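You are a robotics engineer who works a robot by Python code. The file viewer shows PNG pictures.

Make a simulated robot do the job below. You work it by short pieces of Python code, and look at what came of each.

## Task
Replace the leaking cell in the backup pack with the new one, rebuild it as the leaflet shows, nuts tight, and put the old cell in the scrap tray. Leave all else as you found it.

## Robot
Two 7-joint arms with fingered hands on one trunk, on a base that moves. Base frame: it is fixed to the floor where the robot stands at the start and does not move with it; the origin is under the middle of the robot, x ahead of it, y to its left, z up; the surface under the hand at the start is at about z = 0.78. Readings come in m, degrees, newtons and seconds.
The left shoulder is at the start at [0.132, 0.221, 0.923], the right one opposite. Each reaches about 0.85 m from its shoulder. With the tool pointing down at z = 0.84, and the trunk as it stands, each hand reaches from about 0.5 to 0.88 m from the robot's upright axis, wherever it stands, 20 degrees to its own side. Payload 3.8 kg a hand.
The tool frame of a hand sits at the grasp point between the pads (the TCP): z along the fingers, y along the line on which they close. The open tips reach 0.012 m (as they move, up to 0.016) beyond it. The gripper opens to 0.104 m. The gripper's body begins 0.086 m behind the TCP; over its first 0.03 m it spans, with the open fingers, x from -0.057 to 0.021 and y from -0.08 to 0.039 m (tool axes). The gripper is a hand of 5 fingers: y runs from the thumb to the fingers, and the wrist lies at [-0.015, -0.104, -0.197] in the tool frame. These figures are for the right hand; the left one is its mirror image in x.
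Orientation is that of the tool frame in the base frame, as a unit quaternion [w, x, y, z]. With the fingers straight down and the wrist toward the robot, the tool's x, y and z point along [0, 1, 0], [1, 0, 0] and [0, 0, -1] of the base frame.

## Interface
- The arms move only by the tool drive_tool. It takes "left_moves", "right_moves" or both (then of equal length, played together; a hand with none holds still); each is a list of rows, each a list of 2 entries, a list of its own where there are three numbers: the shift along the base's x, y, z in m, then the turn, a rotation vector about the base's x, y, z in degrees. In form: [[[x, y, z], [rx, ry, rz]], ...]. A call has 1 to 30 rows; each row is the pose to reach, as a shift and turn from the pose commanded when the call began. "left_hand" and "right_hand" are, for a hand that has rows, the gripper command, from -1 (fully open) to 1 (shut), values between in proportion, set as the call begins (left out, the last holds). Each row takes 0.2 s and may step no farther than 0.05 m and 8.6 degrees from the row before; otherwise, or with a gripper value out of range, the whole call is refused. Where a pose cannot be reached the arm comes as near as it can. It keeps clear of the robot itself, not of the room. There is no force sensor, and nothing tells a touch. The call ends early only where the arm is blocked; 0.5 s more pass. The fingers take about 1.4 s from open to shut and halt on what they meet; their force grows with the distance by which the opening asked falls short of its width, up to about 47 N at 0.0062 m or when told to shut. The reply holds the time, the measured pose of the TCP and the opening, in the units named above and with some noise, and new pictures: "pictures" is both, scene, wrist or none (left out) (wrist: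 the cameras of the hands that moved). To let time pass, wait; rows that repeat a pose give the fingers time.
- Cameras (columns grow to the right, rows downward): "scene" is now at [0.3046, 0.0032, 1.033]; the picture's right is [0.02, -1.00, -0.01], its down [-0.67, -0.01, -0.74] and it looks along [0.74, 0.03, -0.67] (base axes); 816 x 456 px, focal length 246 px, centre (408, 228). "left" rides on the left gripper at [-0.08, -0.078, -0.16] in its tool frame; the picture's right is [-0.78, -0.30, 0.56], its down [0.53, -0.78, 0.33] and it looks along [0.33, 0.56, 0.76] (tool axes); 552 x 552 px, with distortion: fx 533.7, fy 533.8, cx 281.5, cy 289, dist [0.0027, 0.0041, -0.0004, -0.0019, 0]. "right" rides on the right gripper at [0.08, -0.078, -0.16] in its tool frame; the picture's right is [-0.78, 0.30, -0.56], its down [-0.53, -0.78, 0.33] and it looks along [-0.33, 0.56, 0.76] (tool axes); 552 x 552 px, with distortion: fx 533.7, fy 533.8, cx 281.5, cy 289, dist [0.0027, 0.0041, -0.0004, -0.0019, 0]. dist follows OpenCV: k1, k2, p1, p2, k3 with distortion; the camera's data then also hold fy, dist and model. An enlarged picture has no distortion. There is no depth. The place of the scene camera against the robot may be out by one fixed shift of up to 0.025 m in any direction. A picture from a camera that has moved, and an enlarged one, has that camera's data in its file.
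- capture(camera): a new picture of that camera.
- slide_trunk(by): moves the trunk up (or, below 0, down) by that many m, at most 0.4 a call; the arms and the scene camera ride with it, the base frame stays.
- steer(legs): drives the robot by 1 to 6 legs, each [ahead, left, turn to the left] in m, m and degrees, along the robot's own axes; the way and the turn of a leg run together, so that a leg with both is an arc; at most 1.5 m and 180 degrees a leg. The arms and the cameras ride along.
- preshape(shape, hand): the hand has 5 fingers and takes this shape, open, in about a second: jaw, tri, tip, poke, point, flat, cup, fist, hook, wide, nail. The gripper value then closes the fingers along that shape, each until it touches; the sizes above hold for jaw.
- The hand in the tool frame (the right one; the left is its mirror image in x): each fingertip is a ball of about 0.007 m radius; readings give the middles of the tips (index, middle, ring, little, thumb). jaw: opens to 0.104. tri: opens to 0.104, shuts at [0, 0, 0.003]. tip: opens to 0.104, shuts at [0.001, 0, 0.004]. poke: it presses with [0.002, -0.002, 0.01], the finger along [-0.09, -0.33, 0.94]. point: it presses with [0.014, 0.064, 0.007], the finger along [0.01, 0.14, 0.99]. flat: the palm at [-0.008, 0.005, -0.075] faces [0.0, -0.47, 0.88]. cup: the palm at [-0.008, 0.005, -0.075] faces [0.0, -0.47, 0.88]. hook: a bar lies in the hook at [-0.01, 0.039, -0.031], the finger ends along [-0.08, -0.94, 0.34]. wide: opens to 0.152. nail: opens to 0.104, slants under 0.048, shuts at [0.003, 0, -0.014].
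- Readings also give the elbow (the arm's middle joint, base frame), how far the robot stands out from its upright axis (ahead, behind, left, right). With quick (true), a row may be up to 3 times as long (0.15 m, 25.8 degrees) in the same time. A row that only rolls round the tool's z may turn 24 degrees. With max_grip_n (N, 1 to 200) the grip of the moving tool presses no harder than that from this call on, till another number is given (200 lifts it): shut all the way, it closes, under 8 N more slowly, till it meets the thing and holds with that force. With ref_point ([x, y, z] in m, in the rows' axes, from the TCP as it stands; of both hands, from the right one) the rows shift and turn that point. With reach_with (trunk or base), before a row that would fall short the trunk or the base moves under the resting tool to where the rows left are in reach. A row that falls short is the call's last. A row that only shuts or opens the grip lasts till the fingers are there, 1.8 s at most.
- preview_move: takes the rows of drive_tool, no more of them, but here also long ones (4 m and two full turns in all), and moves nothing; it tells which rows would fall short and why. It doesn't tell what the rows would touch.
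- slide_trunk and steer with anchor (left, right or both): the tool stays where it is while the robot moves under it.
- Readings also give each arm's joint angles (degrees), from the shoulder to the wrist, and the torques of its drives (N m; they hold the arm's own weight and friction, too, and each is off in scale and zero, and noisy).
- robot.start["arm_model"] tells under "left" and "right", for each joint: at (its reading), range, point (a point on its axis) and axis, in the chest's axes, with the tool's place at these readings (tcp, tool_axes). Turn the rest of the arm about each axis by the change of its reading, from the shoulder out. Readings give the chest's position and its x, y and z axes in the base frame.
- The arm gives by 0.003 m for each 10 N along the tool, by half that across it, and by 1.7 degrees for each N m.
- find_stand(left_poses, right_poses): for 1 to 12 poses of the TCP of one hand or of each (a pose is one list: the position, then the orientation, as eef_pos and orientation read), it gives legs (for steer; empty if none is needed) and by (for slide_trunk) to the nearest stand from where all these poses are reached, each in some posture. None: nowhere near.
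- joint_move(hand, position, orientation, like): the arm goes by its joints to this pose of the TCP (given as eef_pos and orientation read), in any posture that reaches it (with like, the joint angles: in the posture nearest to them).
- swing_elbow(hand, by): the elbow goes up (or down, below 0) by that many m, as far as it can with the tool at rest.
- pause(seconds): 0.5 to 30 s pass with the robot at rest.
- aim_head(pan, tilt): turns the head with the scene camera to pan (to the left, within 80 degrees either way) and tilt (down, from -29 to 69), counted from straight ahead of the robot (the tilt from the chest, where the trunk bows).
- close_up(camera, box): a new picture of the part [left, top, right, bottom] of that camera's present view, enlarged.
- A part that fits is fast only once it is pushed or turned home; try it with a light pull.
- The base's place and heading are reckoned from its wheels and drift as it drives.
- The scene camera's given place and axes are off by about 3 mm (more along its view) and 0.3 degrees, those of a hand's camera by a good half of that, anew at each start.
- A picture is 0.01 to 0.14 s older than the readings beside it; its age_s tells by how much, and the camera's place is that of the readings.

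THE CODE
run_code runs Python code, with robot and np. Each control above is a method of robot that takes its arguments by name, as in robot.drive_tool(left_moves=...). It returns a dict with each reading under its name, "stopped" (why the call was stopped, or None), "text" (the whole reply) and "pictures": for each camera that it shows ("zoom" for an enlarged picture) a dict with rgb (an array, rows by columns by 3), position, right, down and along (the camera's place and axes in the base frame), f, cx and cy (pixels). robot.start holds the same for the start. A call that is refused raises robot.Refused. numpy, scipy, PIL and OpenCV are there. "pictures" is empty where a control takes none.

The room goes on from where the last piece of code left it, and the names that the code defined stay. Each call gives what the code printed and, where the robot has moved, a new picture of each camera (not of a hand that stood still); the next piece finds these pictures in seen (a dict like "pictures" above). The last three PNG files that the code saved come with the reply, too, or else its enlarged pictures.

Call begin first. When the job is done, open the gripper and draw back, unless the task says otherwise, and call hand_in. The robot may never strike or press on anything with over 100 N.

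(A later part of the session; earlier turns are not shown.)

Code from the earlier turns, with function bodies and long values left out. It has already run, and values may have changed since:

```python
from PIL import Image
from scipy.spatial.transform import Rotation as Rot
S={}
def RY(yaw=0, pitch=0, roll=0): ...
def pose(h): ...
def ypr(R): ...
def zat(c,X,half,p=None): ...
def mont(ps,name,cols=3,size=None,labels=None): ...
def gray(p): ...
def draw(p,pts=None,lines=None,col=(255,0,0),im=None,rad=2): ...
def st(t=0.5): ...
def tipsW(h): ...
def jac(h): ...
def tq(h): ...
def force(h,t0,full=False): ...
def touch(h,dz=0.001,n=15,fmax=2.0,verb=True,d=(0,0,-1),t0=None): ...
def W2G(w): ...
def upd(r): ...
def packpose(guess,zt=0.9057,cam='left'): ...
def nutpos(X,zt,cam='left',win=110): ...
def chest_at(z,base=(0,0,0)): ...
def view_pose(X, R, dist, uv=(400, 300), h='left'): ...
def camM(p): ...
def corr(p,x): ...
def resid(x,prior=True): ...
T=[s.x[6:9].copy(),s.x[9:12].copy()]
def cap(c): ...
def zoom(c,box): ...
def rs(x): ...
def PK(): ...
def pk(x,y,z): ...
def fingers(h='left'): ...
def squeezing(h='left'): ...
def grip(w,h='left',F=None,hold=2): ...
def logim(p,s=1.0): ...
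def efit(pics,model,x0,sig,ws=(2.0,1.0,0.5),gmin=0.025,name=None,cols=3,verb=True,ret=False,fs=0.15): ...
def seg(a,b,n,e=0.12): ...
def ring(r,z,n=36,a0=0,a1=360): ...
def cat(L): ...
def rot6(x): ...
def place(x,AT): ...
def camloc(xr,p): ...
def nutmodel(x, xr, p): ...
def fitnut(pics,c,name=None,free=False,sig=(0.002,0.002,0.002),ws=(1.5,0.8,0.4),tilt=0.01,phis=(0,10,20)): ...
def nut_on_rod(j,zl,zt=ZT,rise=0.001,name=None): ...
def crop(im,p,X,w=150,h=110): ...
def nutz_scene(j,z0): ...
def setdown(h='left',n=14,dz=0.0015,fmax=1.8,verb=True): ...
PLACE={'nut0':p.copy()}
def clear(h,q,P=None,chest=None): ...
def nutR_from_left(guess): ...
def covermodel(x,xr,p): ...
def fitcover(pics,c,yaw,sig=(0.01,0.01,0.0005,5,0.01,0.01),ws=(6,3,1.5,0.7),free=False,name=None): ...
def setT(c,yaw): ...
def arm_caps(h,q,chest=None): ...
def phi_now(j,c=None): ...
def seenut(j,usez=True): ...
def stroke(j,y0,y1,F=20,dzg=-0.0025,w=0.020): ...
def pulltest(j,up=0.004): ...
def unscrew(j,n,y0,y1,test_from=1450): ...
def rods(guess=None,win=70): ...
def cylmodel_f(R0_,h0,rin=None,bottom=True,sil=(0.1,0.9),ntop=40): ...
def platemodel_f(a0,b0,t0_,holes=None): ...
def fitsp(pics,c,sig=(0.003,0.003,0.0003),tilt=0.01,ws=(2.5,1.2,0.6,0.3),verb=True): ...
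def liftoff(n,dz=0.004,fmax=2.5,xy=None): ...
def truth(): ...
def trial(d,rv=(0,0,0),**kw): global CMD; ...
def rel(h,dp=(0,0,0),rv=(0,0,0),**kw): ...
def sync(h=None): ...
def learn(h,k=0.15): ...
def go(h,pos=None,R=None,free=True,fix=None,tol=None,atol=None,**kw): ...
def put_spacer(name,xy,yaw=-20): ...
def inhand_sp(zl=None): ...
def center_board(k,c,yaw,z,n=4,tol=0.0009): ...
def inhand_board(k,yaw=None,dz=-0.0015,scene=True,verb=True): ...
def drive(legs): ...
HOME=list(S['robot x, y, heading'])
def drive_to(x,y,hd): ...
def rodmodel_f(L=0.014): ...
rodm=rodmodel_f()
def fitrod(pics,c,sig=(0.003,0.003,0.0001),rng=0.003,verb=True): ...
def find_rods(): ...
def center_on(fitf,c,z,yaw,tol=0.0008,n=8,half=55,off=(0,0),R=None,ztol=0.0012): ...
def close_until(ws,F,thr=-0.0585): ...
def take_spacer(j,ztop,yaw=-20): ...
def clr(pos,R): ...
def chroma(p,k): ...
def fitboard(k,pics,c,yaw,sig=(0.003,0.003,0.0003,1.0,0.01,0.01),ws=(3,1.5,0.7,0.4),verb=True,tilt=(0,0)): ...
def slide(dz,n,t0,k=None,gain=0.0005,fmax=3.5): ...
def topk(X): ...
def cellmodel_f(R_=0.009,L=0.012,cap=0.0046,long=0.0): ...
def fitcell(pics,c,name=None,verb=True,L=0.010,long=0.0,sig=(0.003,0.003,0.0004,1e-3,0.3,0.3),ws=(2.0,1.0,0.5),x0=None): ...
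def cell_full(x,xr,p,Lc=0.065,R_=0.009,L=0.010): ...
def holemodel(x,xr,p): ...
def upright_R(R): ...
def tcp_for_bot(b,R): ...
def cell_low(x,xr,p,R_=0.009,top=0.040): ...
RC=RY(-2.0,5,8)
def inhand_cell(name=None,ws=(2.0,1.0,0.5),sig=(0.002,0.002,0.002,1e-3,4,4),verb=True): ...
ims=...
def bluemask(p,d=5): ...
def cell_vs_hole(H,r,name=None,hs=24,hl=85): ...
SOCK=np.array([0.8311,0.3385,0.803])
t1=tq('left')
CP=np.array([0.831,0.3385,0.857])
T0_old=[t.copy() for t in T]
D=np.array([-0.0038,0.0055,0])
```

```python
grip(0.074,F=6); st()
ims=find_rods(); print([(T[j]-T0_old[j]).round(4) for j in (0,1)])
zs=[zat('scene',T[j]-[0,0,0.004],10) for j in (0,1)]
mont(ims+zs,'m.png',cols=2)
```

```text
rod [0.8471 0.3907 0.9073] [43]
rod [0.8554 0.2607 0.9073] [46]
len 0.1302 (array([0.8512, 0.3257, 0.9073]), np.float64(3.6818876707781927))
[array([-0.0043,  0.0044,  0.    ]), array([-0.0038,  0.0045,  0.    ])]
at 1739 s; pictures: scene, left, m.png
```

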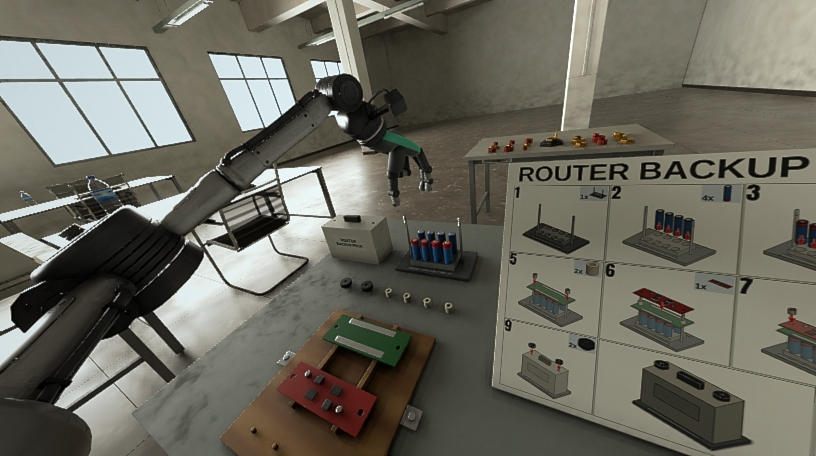

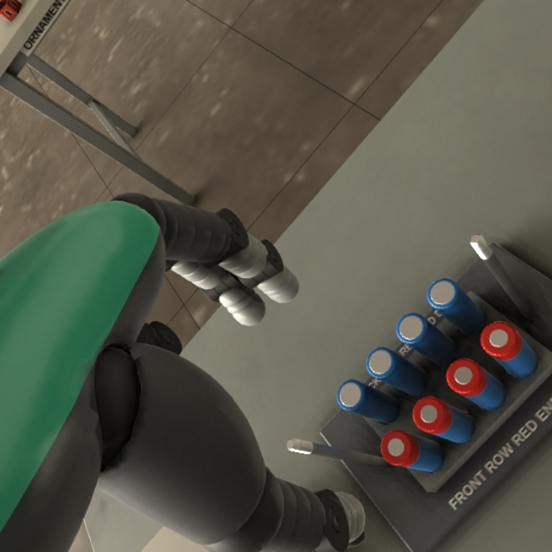

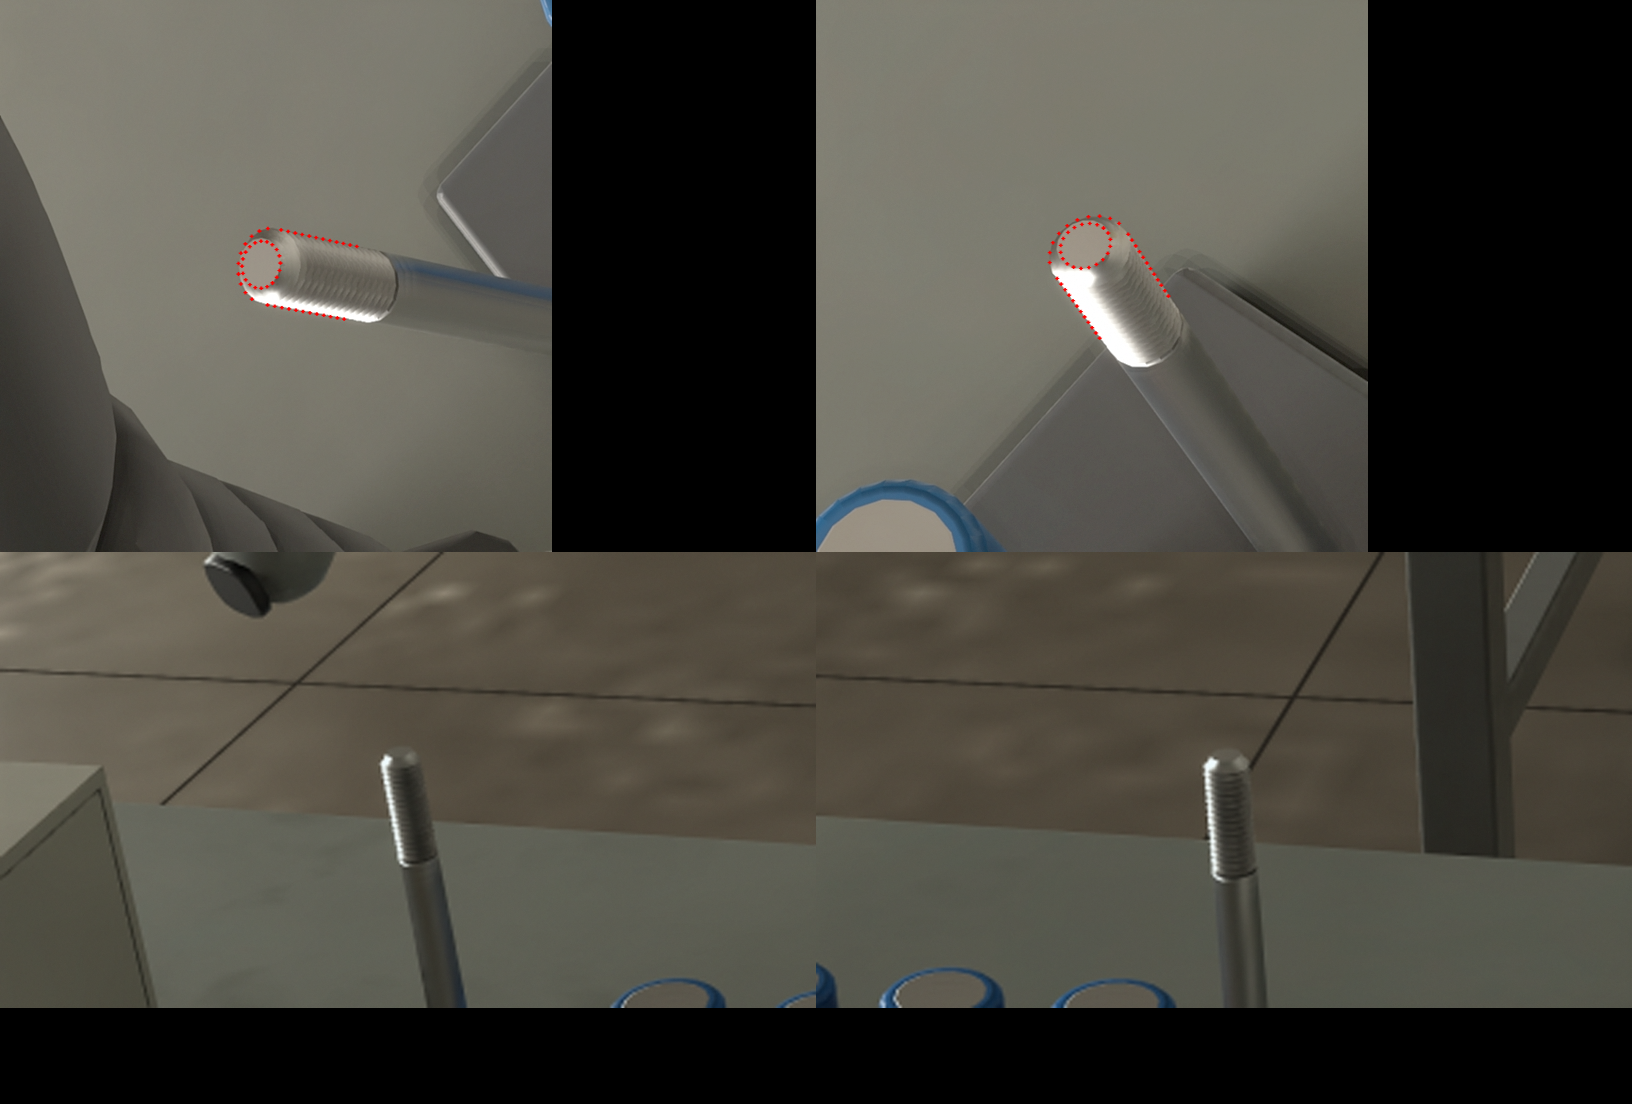

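```python
def shiftall(D):
    D=np.array(D,float)
    for k,v in PLACE.items():
        if k=='cover': v[0][:2]+=D[:2]
        else: v[:2]+=D[:2]
shiftall([-0.004,0.0045])
go('left',[0.76,0.35,0.97],RY(2),step=0.02)
drive_to(0.03,0.05,-0.7)
c=PLACE['green'][:3].copy(); yaw=PLACE['green'][3]
go('left',[c[0],c[1],0.86],RY(yaw),step=0.02)
zl=zat('left',c+[0,-0.025,0],170); o=fitboard('green',[zl],c,yaw,sig=(0.006,0.006,0.0003,2,0.01,0.01),ws=(6,3,1.5,0.7,0.4))
mont([o[1][0],zat('scene',c,90)],'m.png',cols=2); print(S['left_joint angles'])
```

```text
base [ 0.025   0.0523 -0.4   ]
fit [ 0.5993  0.3512  0.801   1.8405 -0.0004 -0.0009] inliers [58] of [116]
[106.3, 77.6, -76.7, 116.7, 69.3, -71.9, 43.6]
at 1745 s; pictures: scene, right, left, m.png
```

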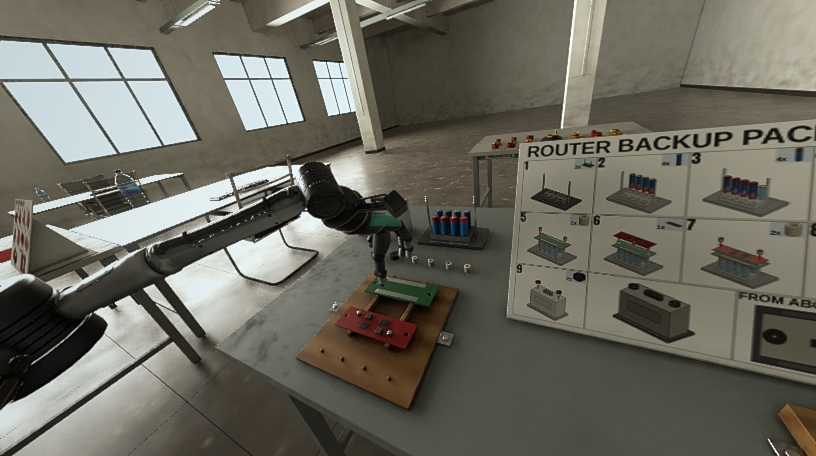

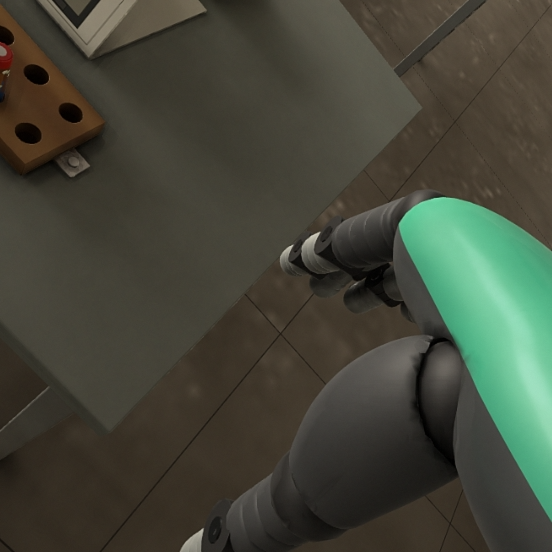

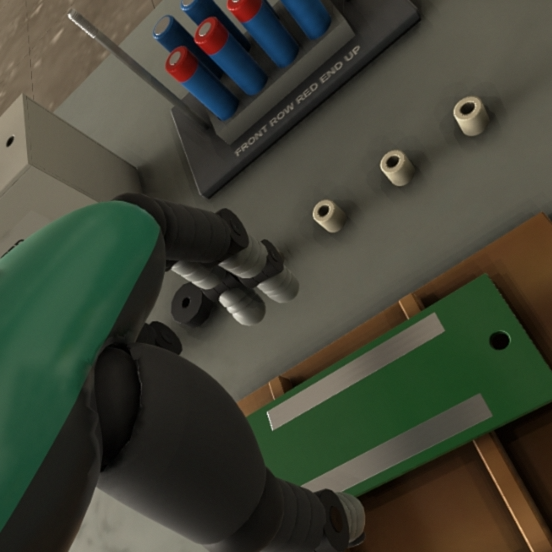

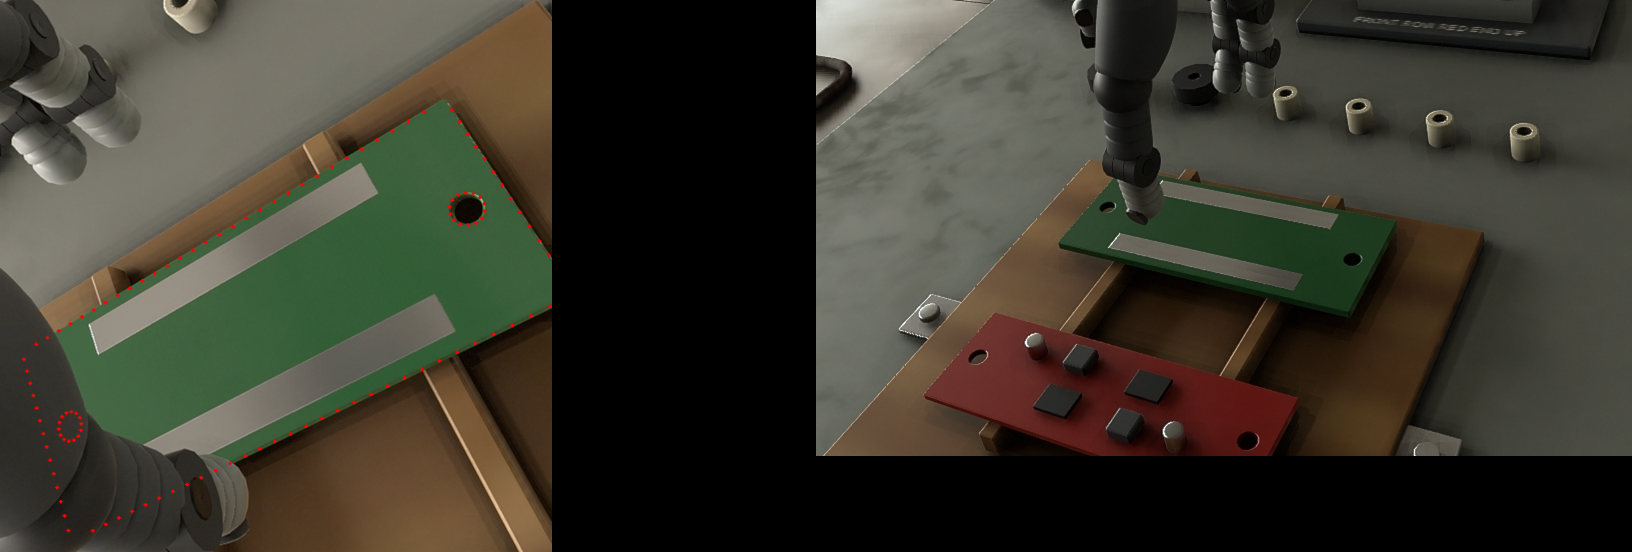

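```python
c=o[0][:3].copy(); c[2]=0.8005; yaw=o[0][3]
go('left',[c[0],c[1],0.815],RY(yaw),step=0.008)
st(); t0=tq('left'); go('left',[c[0],c[1],0.8015],RY(yaw),step=0.004); print(force('left',t0).round(1))
c,yaw,o=center_board('green',c,yaw,0.8015); print(force('left',t0).round(1))
t0=tq('left'); grip(0.066,F=6,hold=1); print(close_until((0.059,0.053),6)); grip(0.050,F=6); st(); print(S['left_width'],fingers(),squeezing(),force('left',t0).round(1))
o=inhand_board('green'); mont([o[1][0],zat('scene',c,60)],'m.png',cols=2)
```

```text
[ 0.3 -0.2 -0.3]
   e [-0.4  2.4  0.6] yaw 1.8 [ 1.8 -0.   0. ] [60]
   e [ 0.3 -1.4 -0.1] yaw 1.73 [ 1.8 -0.   0. ] [60]
   e [ 0.4 -1.2 -0.1] yaw 1.68 [ 1.8 -0.   0. ] [57]
   e [ 0.4  2.1 -0.3] yaw 1.79 [ 1.8 -0.   0. ] [58]
[ 0.2 -0.  -0.3]
   close 0.059 0.0595 [[-0.0093, 0.0364, 0.004], [0.0088, 0.0371, 0.0045], [-0.0004, -0.0371, 0.0027]] -0.0551
   close 0.053 0.0537 [[-0.0092, 0.0341, 0.0039], [0.0082, 0.0333, 0.0034], [-0.0001, -0.0351, 0.0025]] -0.0648
True
0.0537 [[-0.0092, 0.0341, 0.0039], [0.0082, 0.0333, 0.0034], [-0.0001, -0.0351, 0.0025]] -0.0648 [-0.   0.  -0.3]
in hand [1.8 0.9 0.8] yaw 1.7 tilt [-0.3 -0.1] [45]
at 1758 s; pictures: scene, left, m.png
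```

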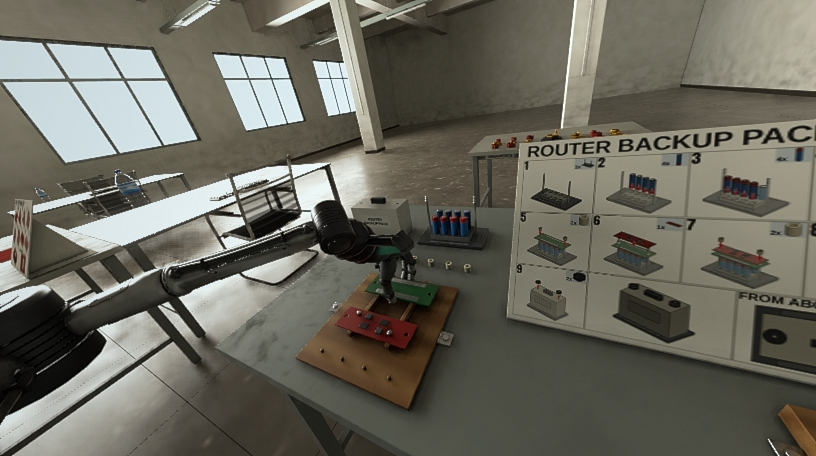

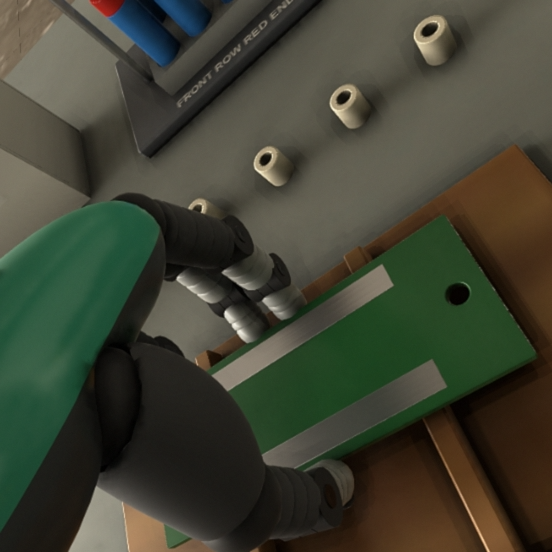

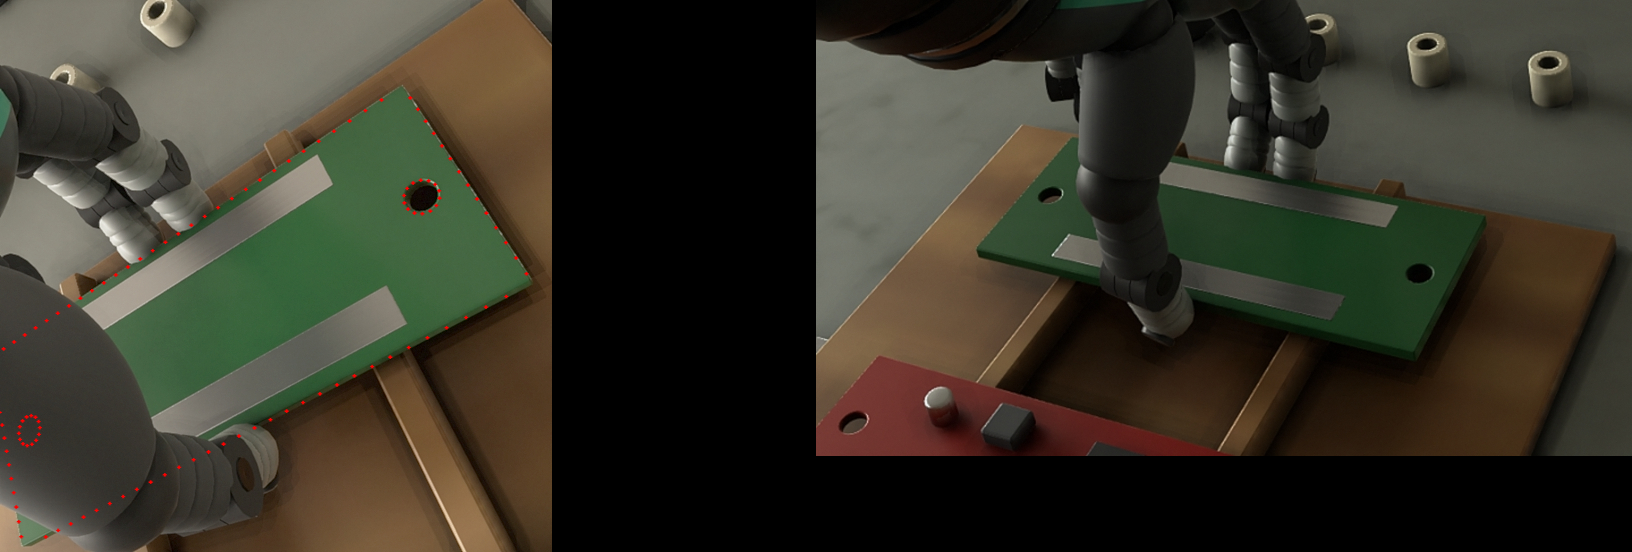

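```python
rel('left',[0,0,0.012],step=0.004); st(); o=inhand_board('green'); print(S['left_width'],squeezing())
rel('left',[0,0,0.05],step=0.007); rel('left',[0.06,-0.01,0.08],step=0.008); st(); o=inhand_board('green'); print(S['left_width'],squeezing())
drive_to(*HOME); o=inhand_board('green'); print(S['left_width'],squeezing(),pose('left')[0])
c_,y_=PK()
go('left',[c_[0]-0.001,c_[1]-0.002,0.935],RY(y_),step=0.007); o=inhand_board('green'); print(S['left_width'],squeezing())
mont([o[1][0],zat('scene',c_+[0,0,0.01],55)],'m.png',cols=2)
```

```text
in hand [0.5 0.3 1.7] yaw 1.8 tilt [0.9 0.2] [49]
0.0537 -0.0648
in hand [-0.3  0.6  0.9] yaw 1.3 tilt [-0.7 -0.2] [55]
0.0538 -0.0659
base [ 0.1636  0.0434 -0.8   ]
in hand [-0.  -0.4  0.6] yaw 1.6 tilt [-2.5 -0.5] [52]
0.0539 -0.0659 [0.7951 0.3363 0.9427]
in hand [-0.3 -1.9  0.5] yaw 3.4 tilt [-1.9 -0.6] [51]
0.0535 -0.0659
at 1770 s; pictures: scene, right, left, m.png
```

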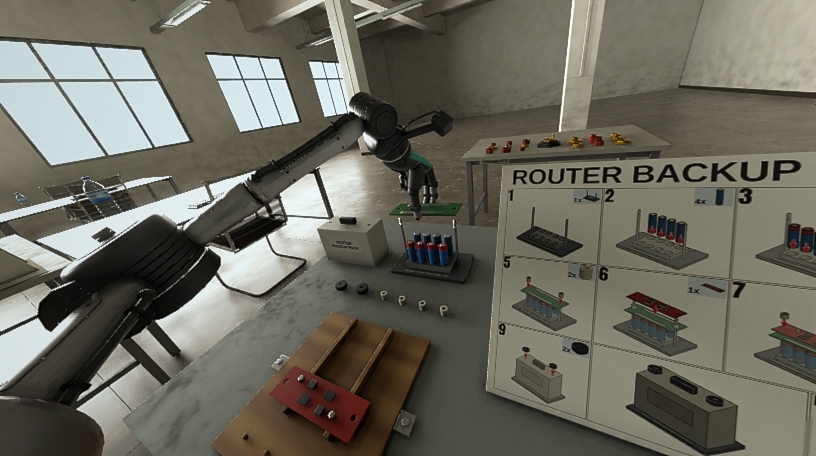

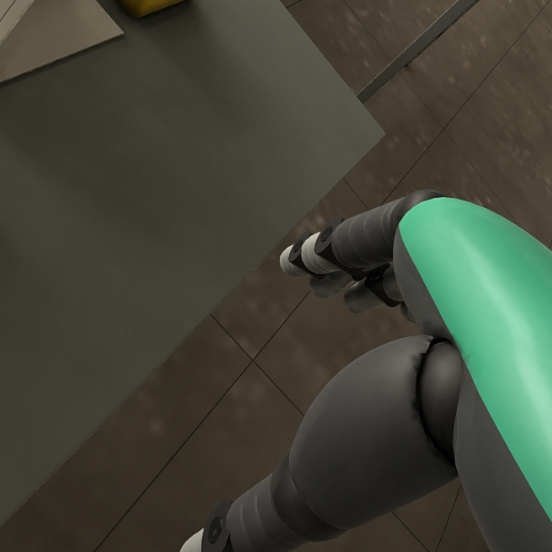

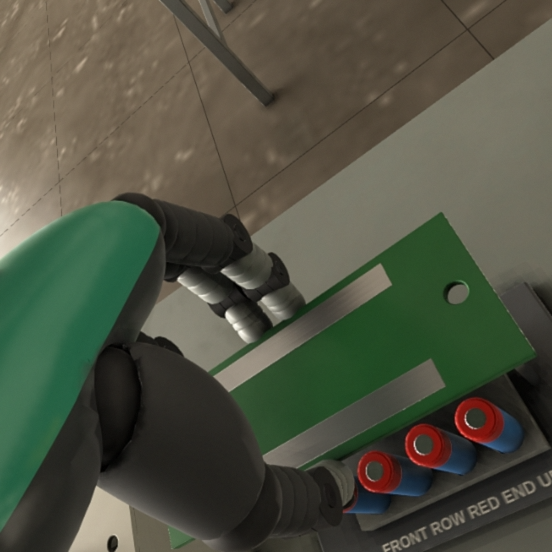

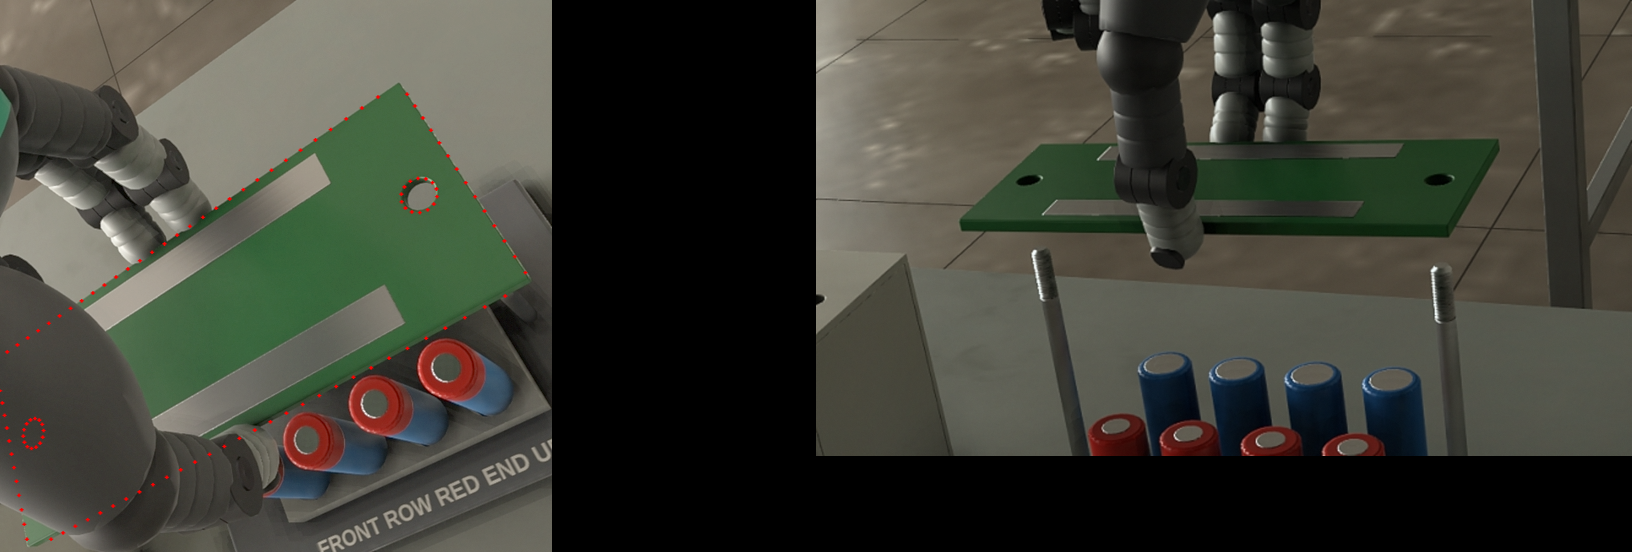

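```python
def capsmodel(ys,zc=0.857,xs=-0.020):
    def m(x,xr,p):
        Ls=[]
        for y in ys:
            A,Tn=ring(0.0045,0,20); Ls.append((A+[xs,y,0],Tn))
        return place(x,cat(Ls))
    return m
def fitcaps(pic,ys=(-0.039,-0.013,0.013),rng=0.003):
    c,yaw=PK(); best=None
    for dx in(-rng,0,rng):
        for dy in(-rng,0,rng):
            o=efit([pic],capsmodel(ys),[c[0]+dx,c[1]+dy,0.857,yaw,0,0],(0.004,0.004,1e-5,1.0,1e-3,1e-3),ws=(2,1,0.5),ret=True,verb=False)
            if best is None or o[2][0]>best[2][0]: best=o
    return best
zl=zat('left',pk(-0.02,-0.013,0.857),110); o=fitcaps(zl); print(o[0].round(4),o[2],PK())
zs=zat('scene',PK()[0]+[0,0,0.0],45)
ims=[o[1][0]]
for j in (0,1):
    z1=zat('scene',T[j]-[0,0,0.002],12); oo=fitrod([z1],T[j],sig=(0.003,0.003,0.0001)); ims.append(oo[1][0])
mont(ims,'m.png',cols=3,size=600); print(T)
```

```text
[0.8499 0.324  0.857  3.8078 0.     0.    ] [47] (array([0.8512, 0.3257, 0.9073]), np.float64(3.6818876707781927))
rod [0.8446 0.3883 0.9073] [45]
rod [0.8516 0.2583 0.9073] [37]
[array([0.8471, 0.3907, 0.9073]), array([0.8554, 0.2607, 0.9073])]
at 1770 s; pictures: m.png
```

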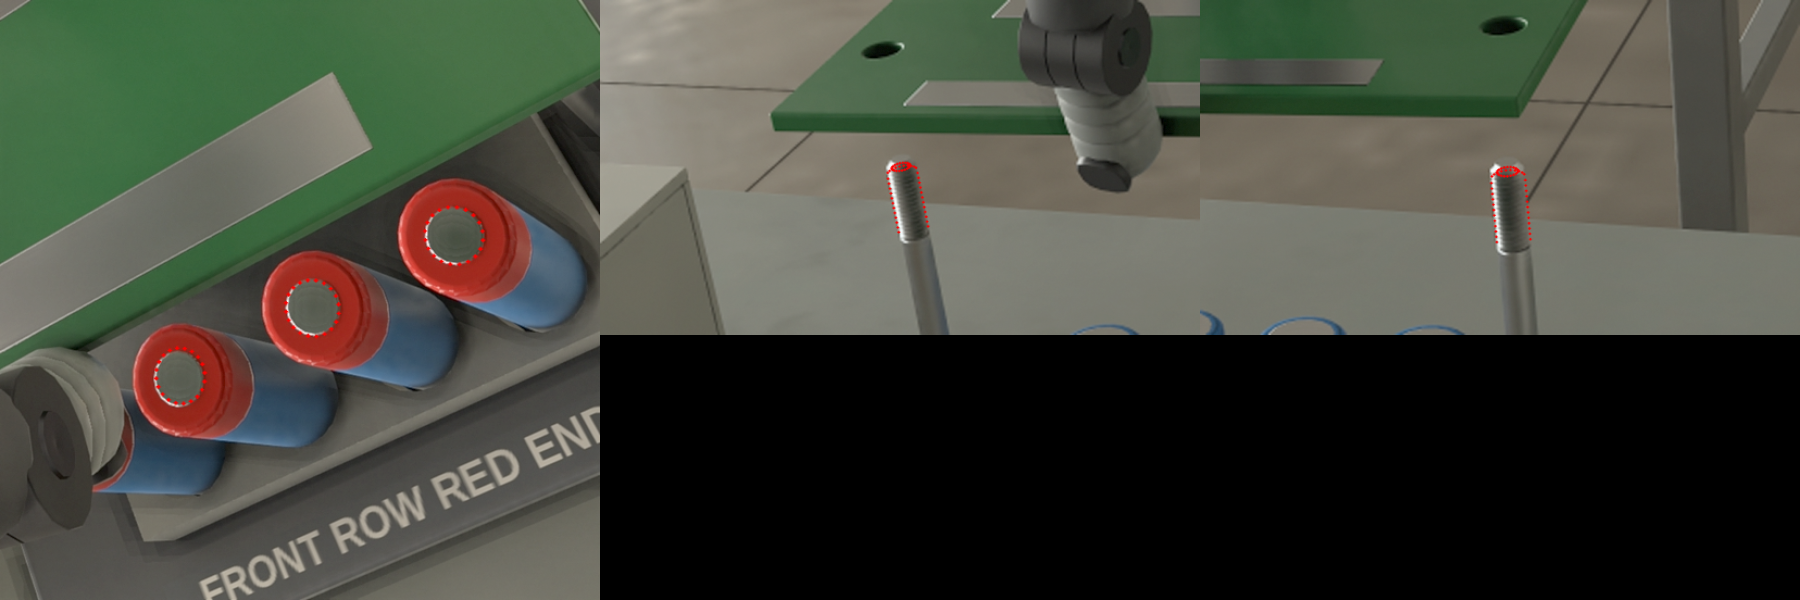

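```python
def setpack(c,yaw):
    v=Rot.from_euler('z',yaw,degrees=True).apply([0,0.065,0]); T[0][:2]=np.array(c[:2])+v[:2]; T[1][:2]=np.array(c[:2])-v[:2]
setpack([0.8499,0.324],3.6)
def rods2(L=0.010):
    def m(x,xr,p):
        out=[]
        for s in(1,-1):
            v=rot6(x).apply([0,0.065*s,0]); vr=rot6(xr).apply([0,0.065*s,0])
            out.append(rodm(np.r_[x[:3]+v,0,0,0],np.r_[xr[:3]+vr,0,0,0],p))
        return np.vstack([o[0] for o in out]),np.vstack([o[1] for o in out])
    return m
SOFF={'v':np.zeros(3)}
def scene_off():
    # offset of the rods as the scene camera sees them (both tips must be visible)
    c,yaw=PK(); zs=zat('scene',c,42); best=None
    for d in [(0,0,0),(0,0.002,0),(0,-0.002,0),(0,0,0.002),(0,0,-0.002)]:
        o=efit([zs],rods2(),[*(c+SOFF['v']+d),yaw,0,0],(0.001,0.004,0.004,0.05,0.3,1e-3),ws=(2,1,0.5),ret=True,verb=False)
        if best is None or o[2][0]>best[2][0]: best=o
    SOFF['v']=best[0][:3]-c; SOFF['roll']=best[0][4]; print('scene offset',(SOFF['v']*1000).round(1),best[0][3:].round(2),best[2]); return best
o=scene_off()
def board_vs_pack(k,name=None,ref='caps',useoff=True):
    st(); p,R=pose('left'); c,yaw=PK(); yb=ypr(R)[0]
    ob=inhand_board(k); xb=ob[0]
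    zl=zat('left',xb[:3]+Rot.from_euler('z',yaw,degrees=True).apply([0,-0.025,-0.01]),200); ims=[]
    oc=None
    if ref=='caps':
        zc=zat('left',pk(-0.02,-0.013,0.857),110); oc=fitcaps(zc,rng=0.002); d=np.r_[oc[0][:2]-c[:2],0]
        print('   caps',(d*1000).round(1),oc[0][3].round(2),oc[2]); ims.append(oc[1][0])
        if oc[2][0]>=30: zl['position']=np.array(zl['position'])-(zc['position']-zc['position'])-d
        else: d=np.zeros(3)
    else: d=np.zeros(3)
    zs=zat('scene',np.r_[c[:2],xb[2]],46); zs['position']=np.array(zs['position'])-SOFF['v']
    o=fitboard(k,[zl,zs],xb[:3]-d,xb[3],sig=(0.003,0.003,0.003,2,3,3),tilt=xb[4:6],verb=False); x=o[0]
    hs=[x[:3]+rot6(x).apply([0,0.065*s,0]) for s in(1,-1)]
    print('board-pack mm',((x[:3]-c)*1000).round(1),'dyaw',(x[3]-yaw).round(2),'tilt',x[4:6].round(1),o[2],'holes-tips',[((hs[j]-T[j])*1000).round(1).tolist() for j in(0,1)])
    if name: mont([draw(z_,np.array(T),im=im,col=(255,255,0)) for z_,im in zip((zl,zs),o[1])]+ims,name,cols=3,size=660)
    return x-np.r_[c,yaw,0,0]
im0=o[1][0]; Image.fromarray(im0).save('r.png')
e=board_vs_pack('green','m.png')
```

```text
scene offset [ 0.1  0.4 -1.2] [3.6 0.3 0. ] [83]
in hand [-0.3 -1.9  0.5] yaw 3.3 tilt [-2.  -0.5] [53]
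   caps [ 0.1 -0.   0. ] 3.73 [47]
board-pack mm [-2.5 -1.2 27.9] dyaw -0.22 tilt [-1.6 -0.1] [51, 48] holes-tips [[-2.2, -1.2, 26.0], [-2.7, -1.2, 29.7]]
at 1771 s; pictures: scene, r.png, m.png
```

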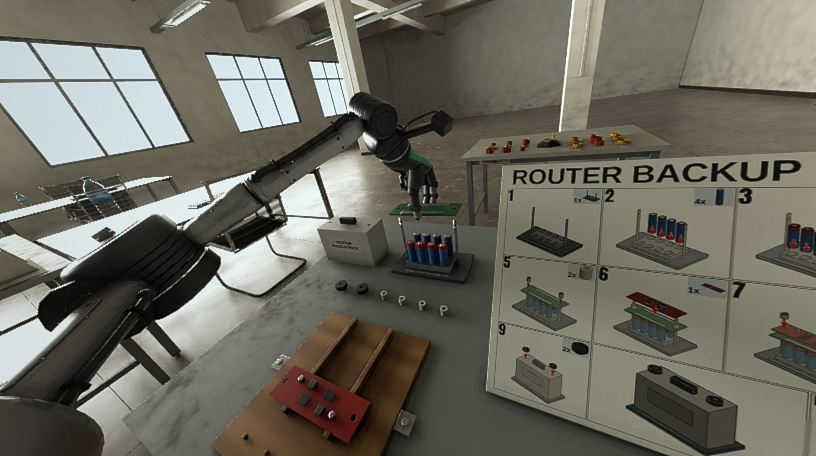

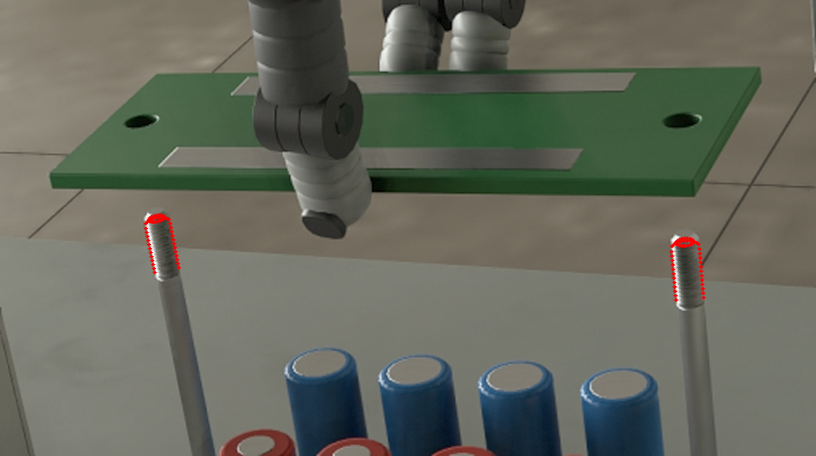

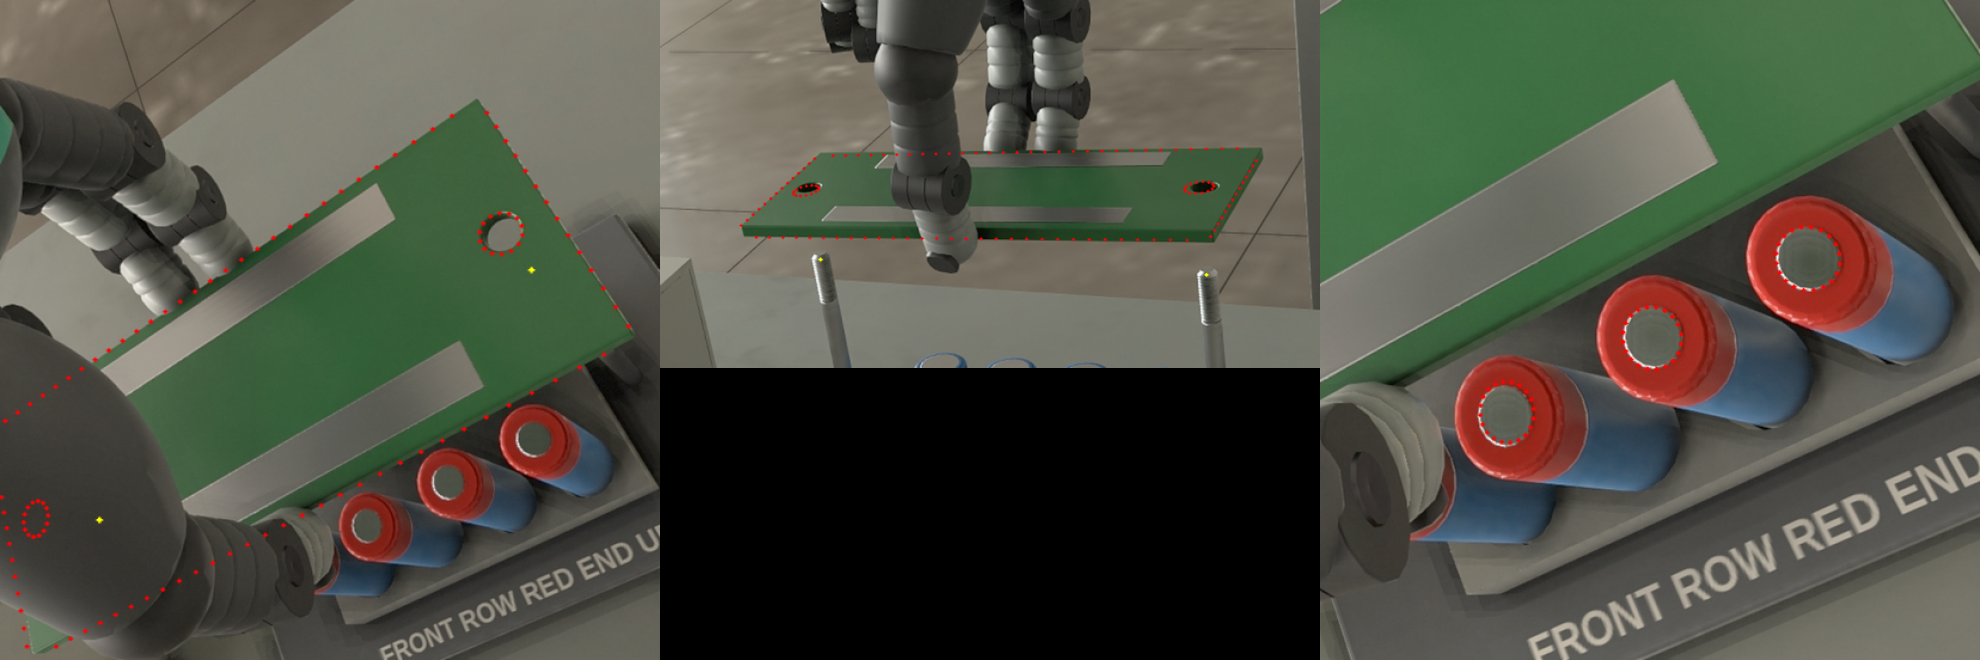

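```python
rel('left',[-e[0],-e[1],-(e[2]-0.0075)],rv=[-e[4],-e[5]*0.5,-e[3]],step=0.005,hold=1)
e=board_vs_pack('green','m.png')
for i in range(4):
    if np.linalg.norm(e[:2])<0.0007 and abs(e[3])<0.4 and abs(e[4])<0.6: break
    rel('left',[-e[0]*0.7,-e[1]*0.7,-(e[2]-0.0065)*0.7],rv=[-e[4]*0.7,0,-e[3]*0.7],step=0.004,hold=1)
    e=board_vs_pack('green','m.png')
Image.fromarray(np.asarray(zat('left',T[1],45)['rgb'])).save('r.png')
```

```text
in hand [-0.7 -0.2  1.7] yaw 4.1 tilt [-0.2  0.2] [52]
   caps [ 1.7 -0.1  0. ] 3.81 [48]
board-pack mm [ 0.2 -0.2  7.9] dyaw 0.79 tilt [0.5 0.6] [34, 88] holes-tips [[-0.7, -0.3, 8.5], [1.1, -0.1, 7.3]]
in hand [-1.7 -0.2  1.6] yaw 3.6 tilt [-0.4  0.1] [51]
   caps [ 1.9 -0.3  0. ] 3.66 [47]
board-pack mm [ 0.  -0.5  7. ] dyaw 0.3 tilt [0.1 0.3] [34, 82] holes-tips [[-0.3, -0.5, 7.2], [0.4, -0.5, 6.8]]
at 1774 s; pictures: scene, left, m.png, r.png
```

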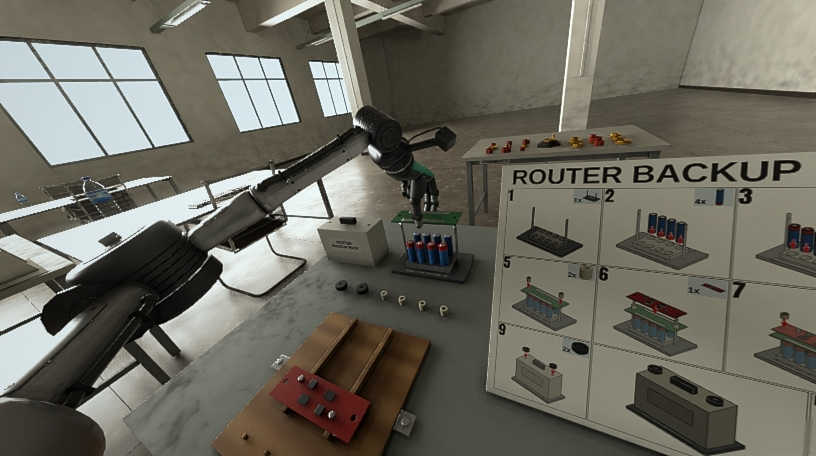

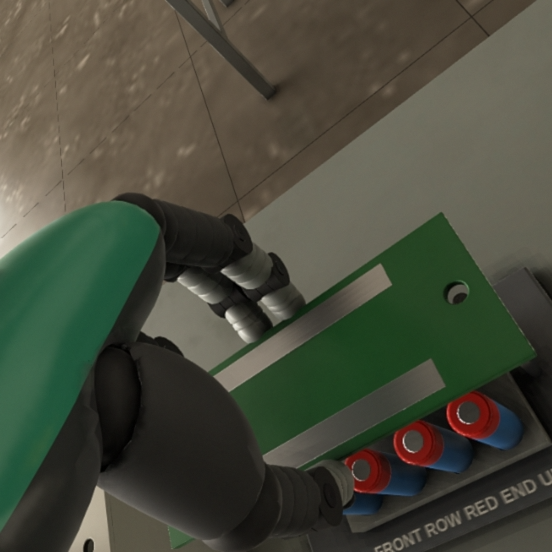

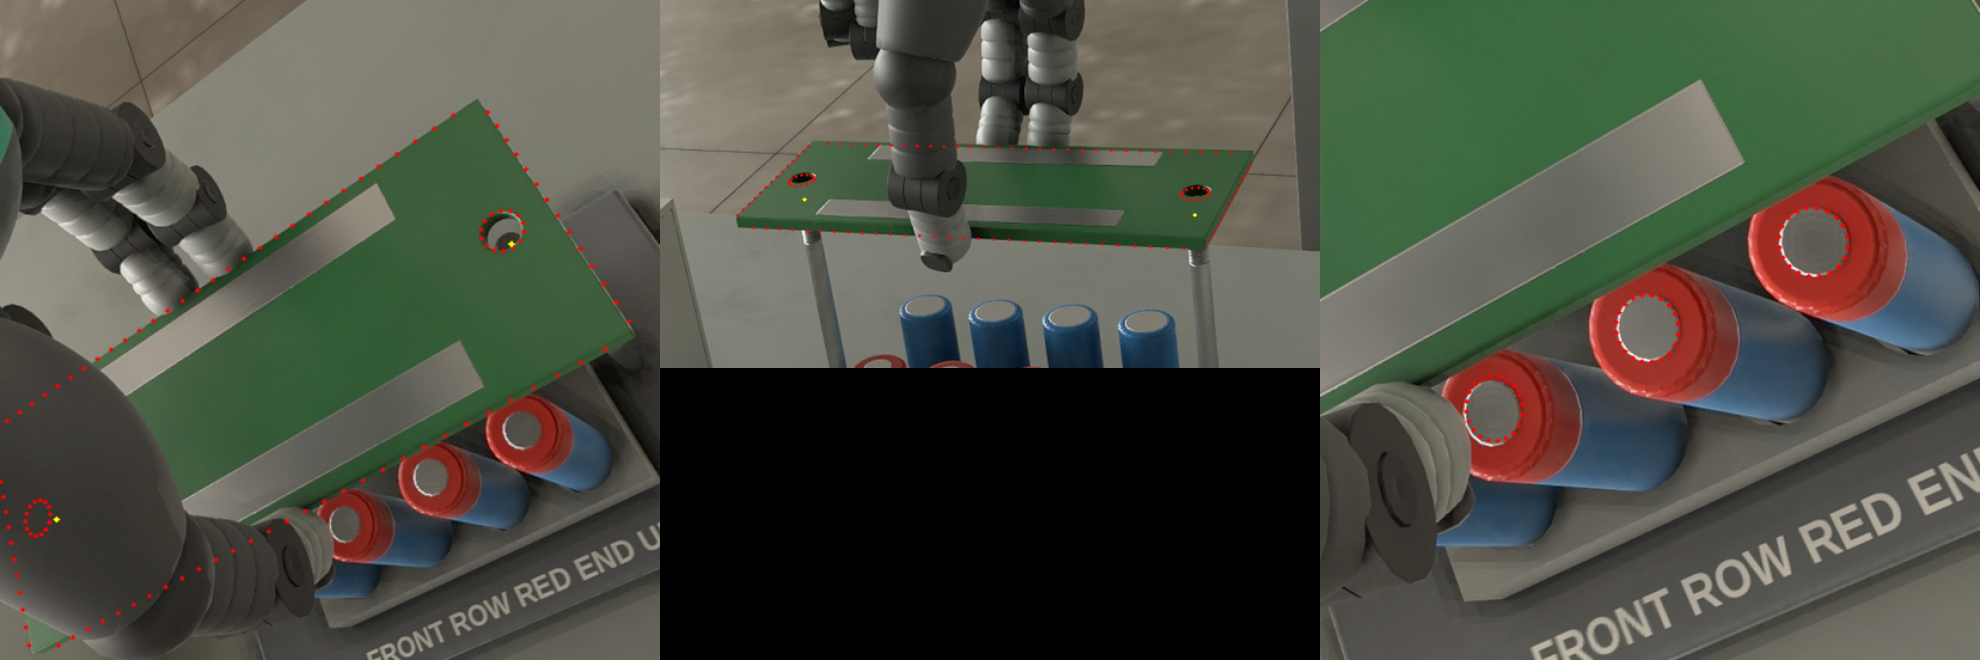

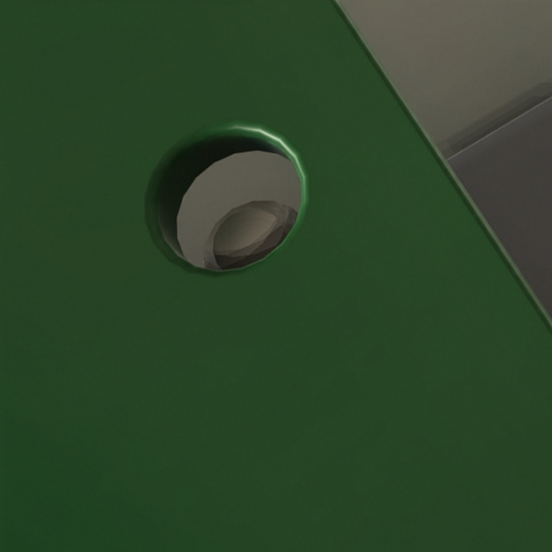

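```python
st(); t0=tq('left')
for i in range(6):
    rel('left',[0,0,-0.002],step=0.004,hold=1); F=force('left',t0); print(S['left_eef_pos'],S['left_width'],F.round(1),end=' '); o=inhand_board('green')
    if np.linalg.norm(F)>1.8 or np.abs(o[0][4:6]).max()>3: break
mont([zat('left',T[1],60),zat('scene',PK()[0],46)],'m.png',cols=2)
```

```text
[0.8511, 0.324, 0.9128] 0.0531 [ 0.1 -0.1  0.3] in hand [ 0.5 -0.   1.9] yaw 2.8 tilt [-0.6  0.3] [53]
[0.8525, 0.3277, 0.9108] 0.053 [-0.3  0.   0. ] in hand [-0.7 -1.3  2.2] yaw 3.0 tilt [-0.1  0.4] [53]
[0.8527, 0.3259, 0.9082] 0.053 [-0.4  0.   0.4] in hand [-1.7 -0.2  1.5] yaw 3.9 tilt [-0.2  0.4] [52]
[0.8515, 0.3254, 0.9065] 0.053 [-0.8  0.2  0.5] in hand [-1.3  1.   1.1] yaw 4.0 tilt [-1.   0.2] [52]
[0.8526, 0.3247, 0.9048] 0.0531 [-0.2  0.1  0.1] in hand [ 0.8 -2.   1.6] yaw 3.0 tilt [0.7 0.6] [50]
[0.852, 0.3249, 0.9003] 0.0531 [ 0.1  0.1 -0.5] in hand [ 0.7 -0.   0.3] yaw 3.2 tilt [-0.8  0.4] [52]
at 1778 s; pictures: scene, left, m.png
```

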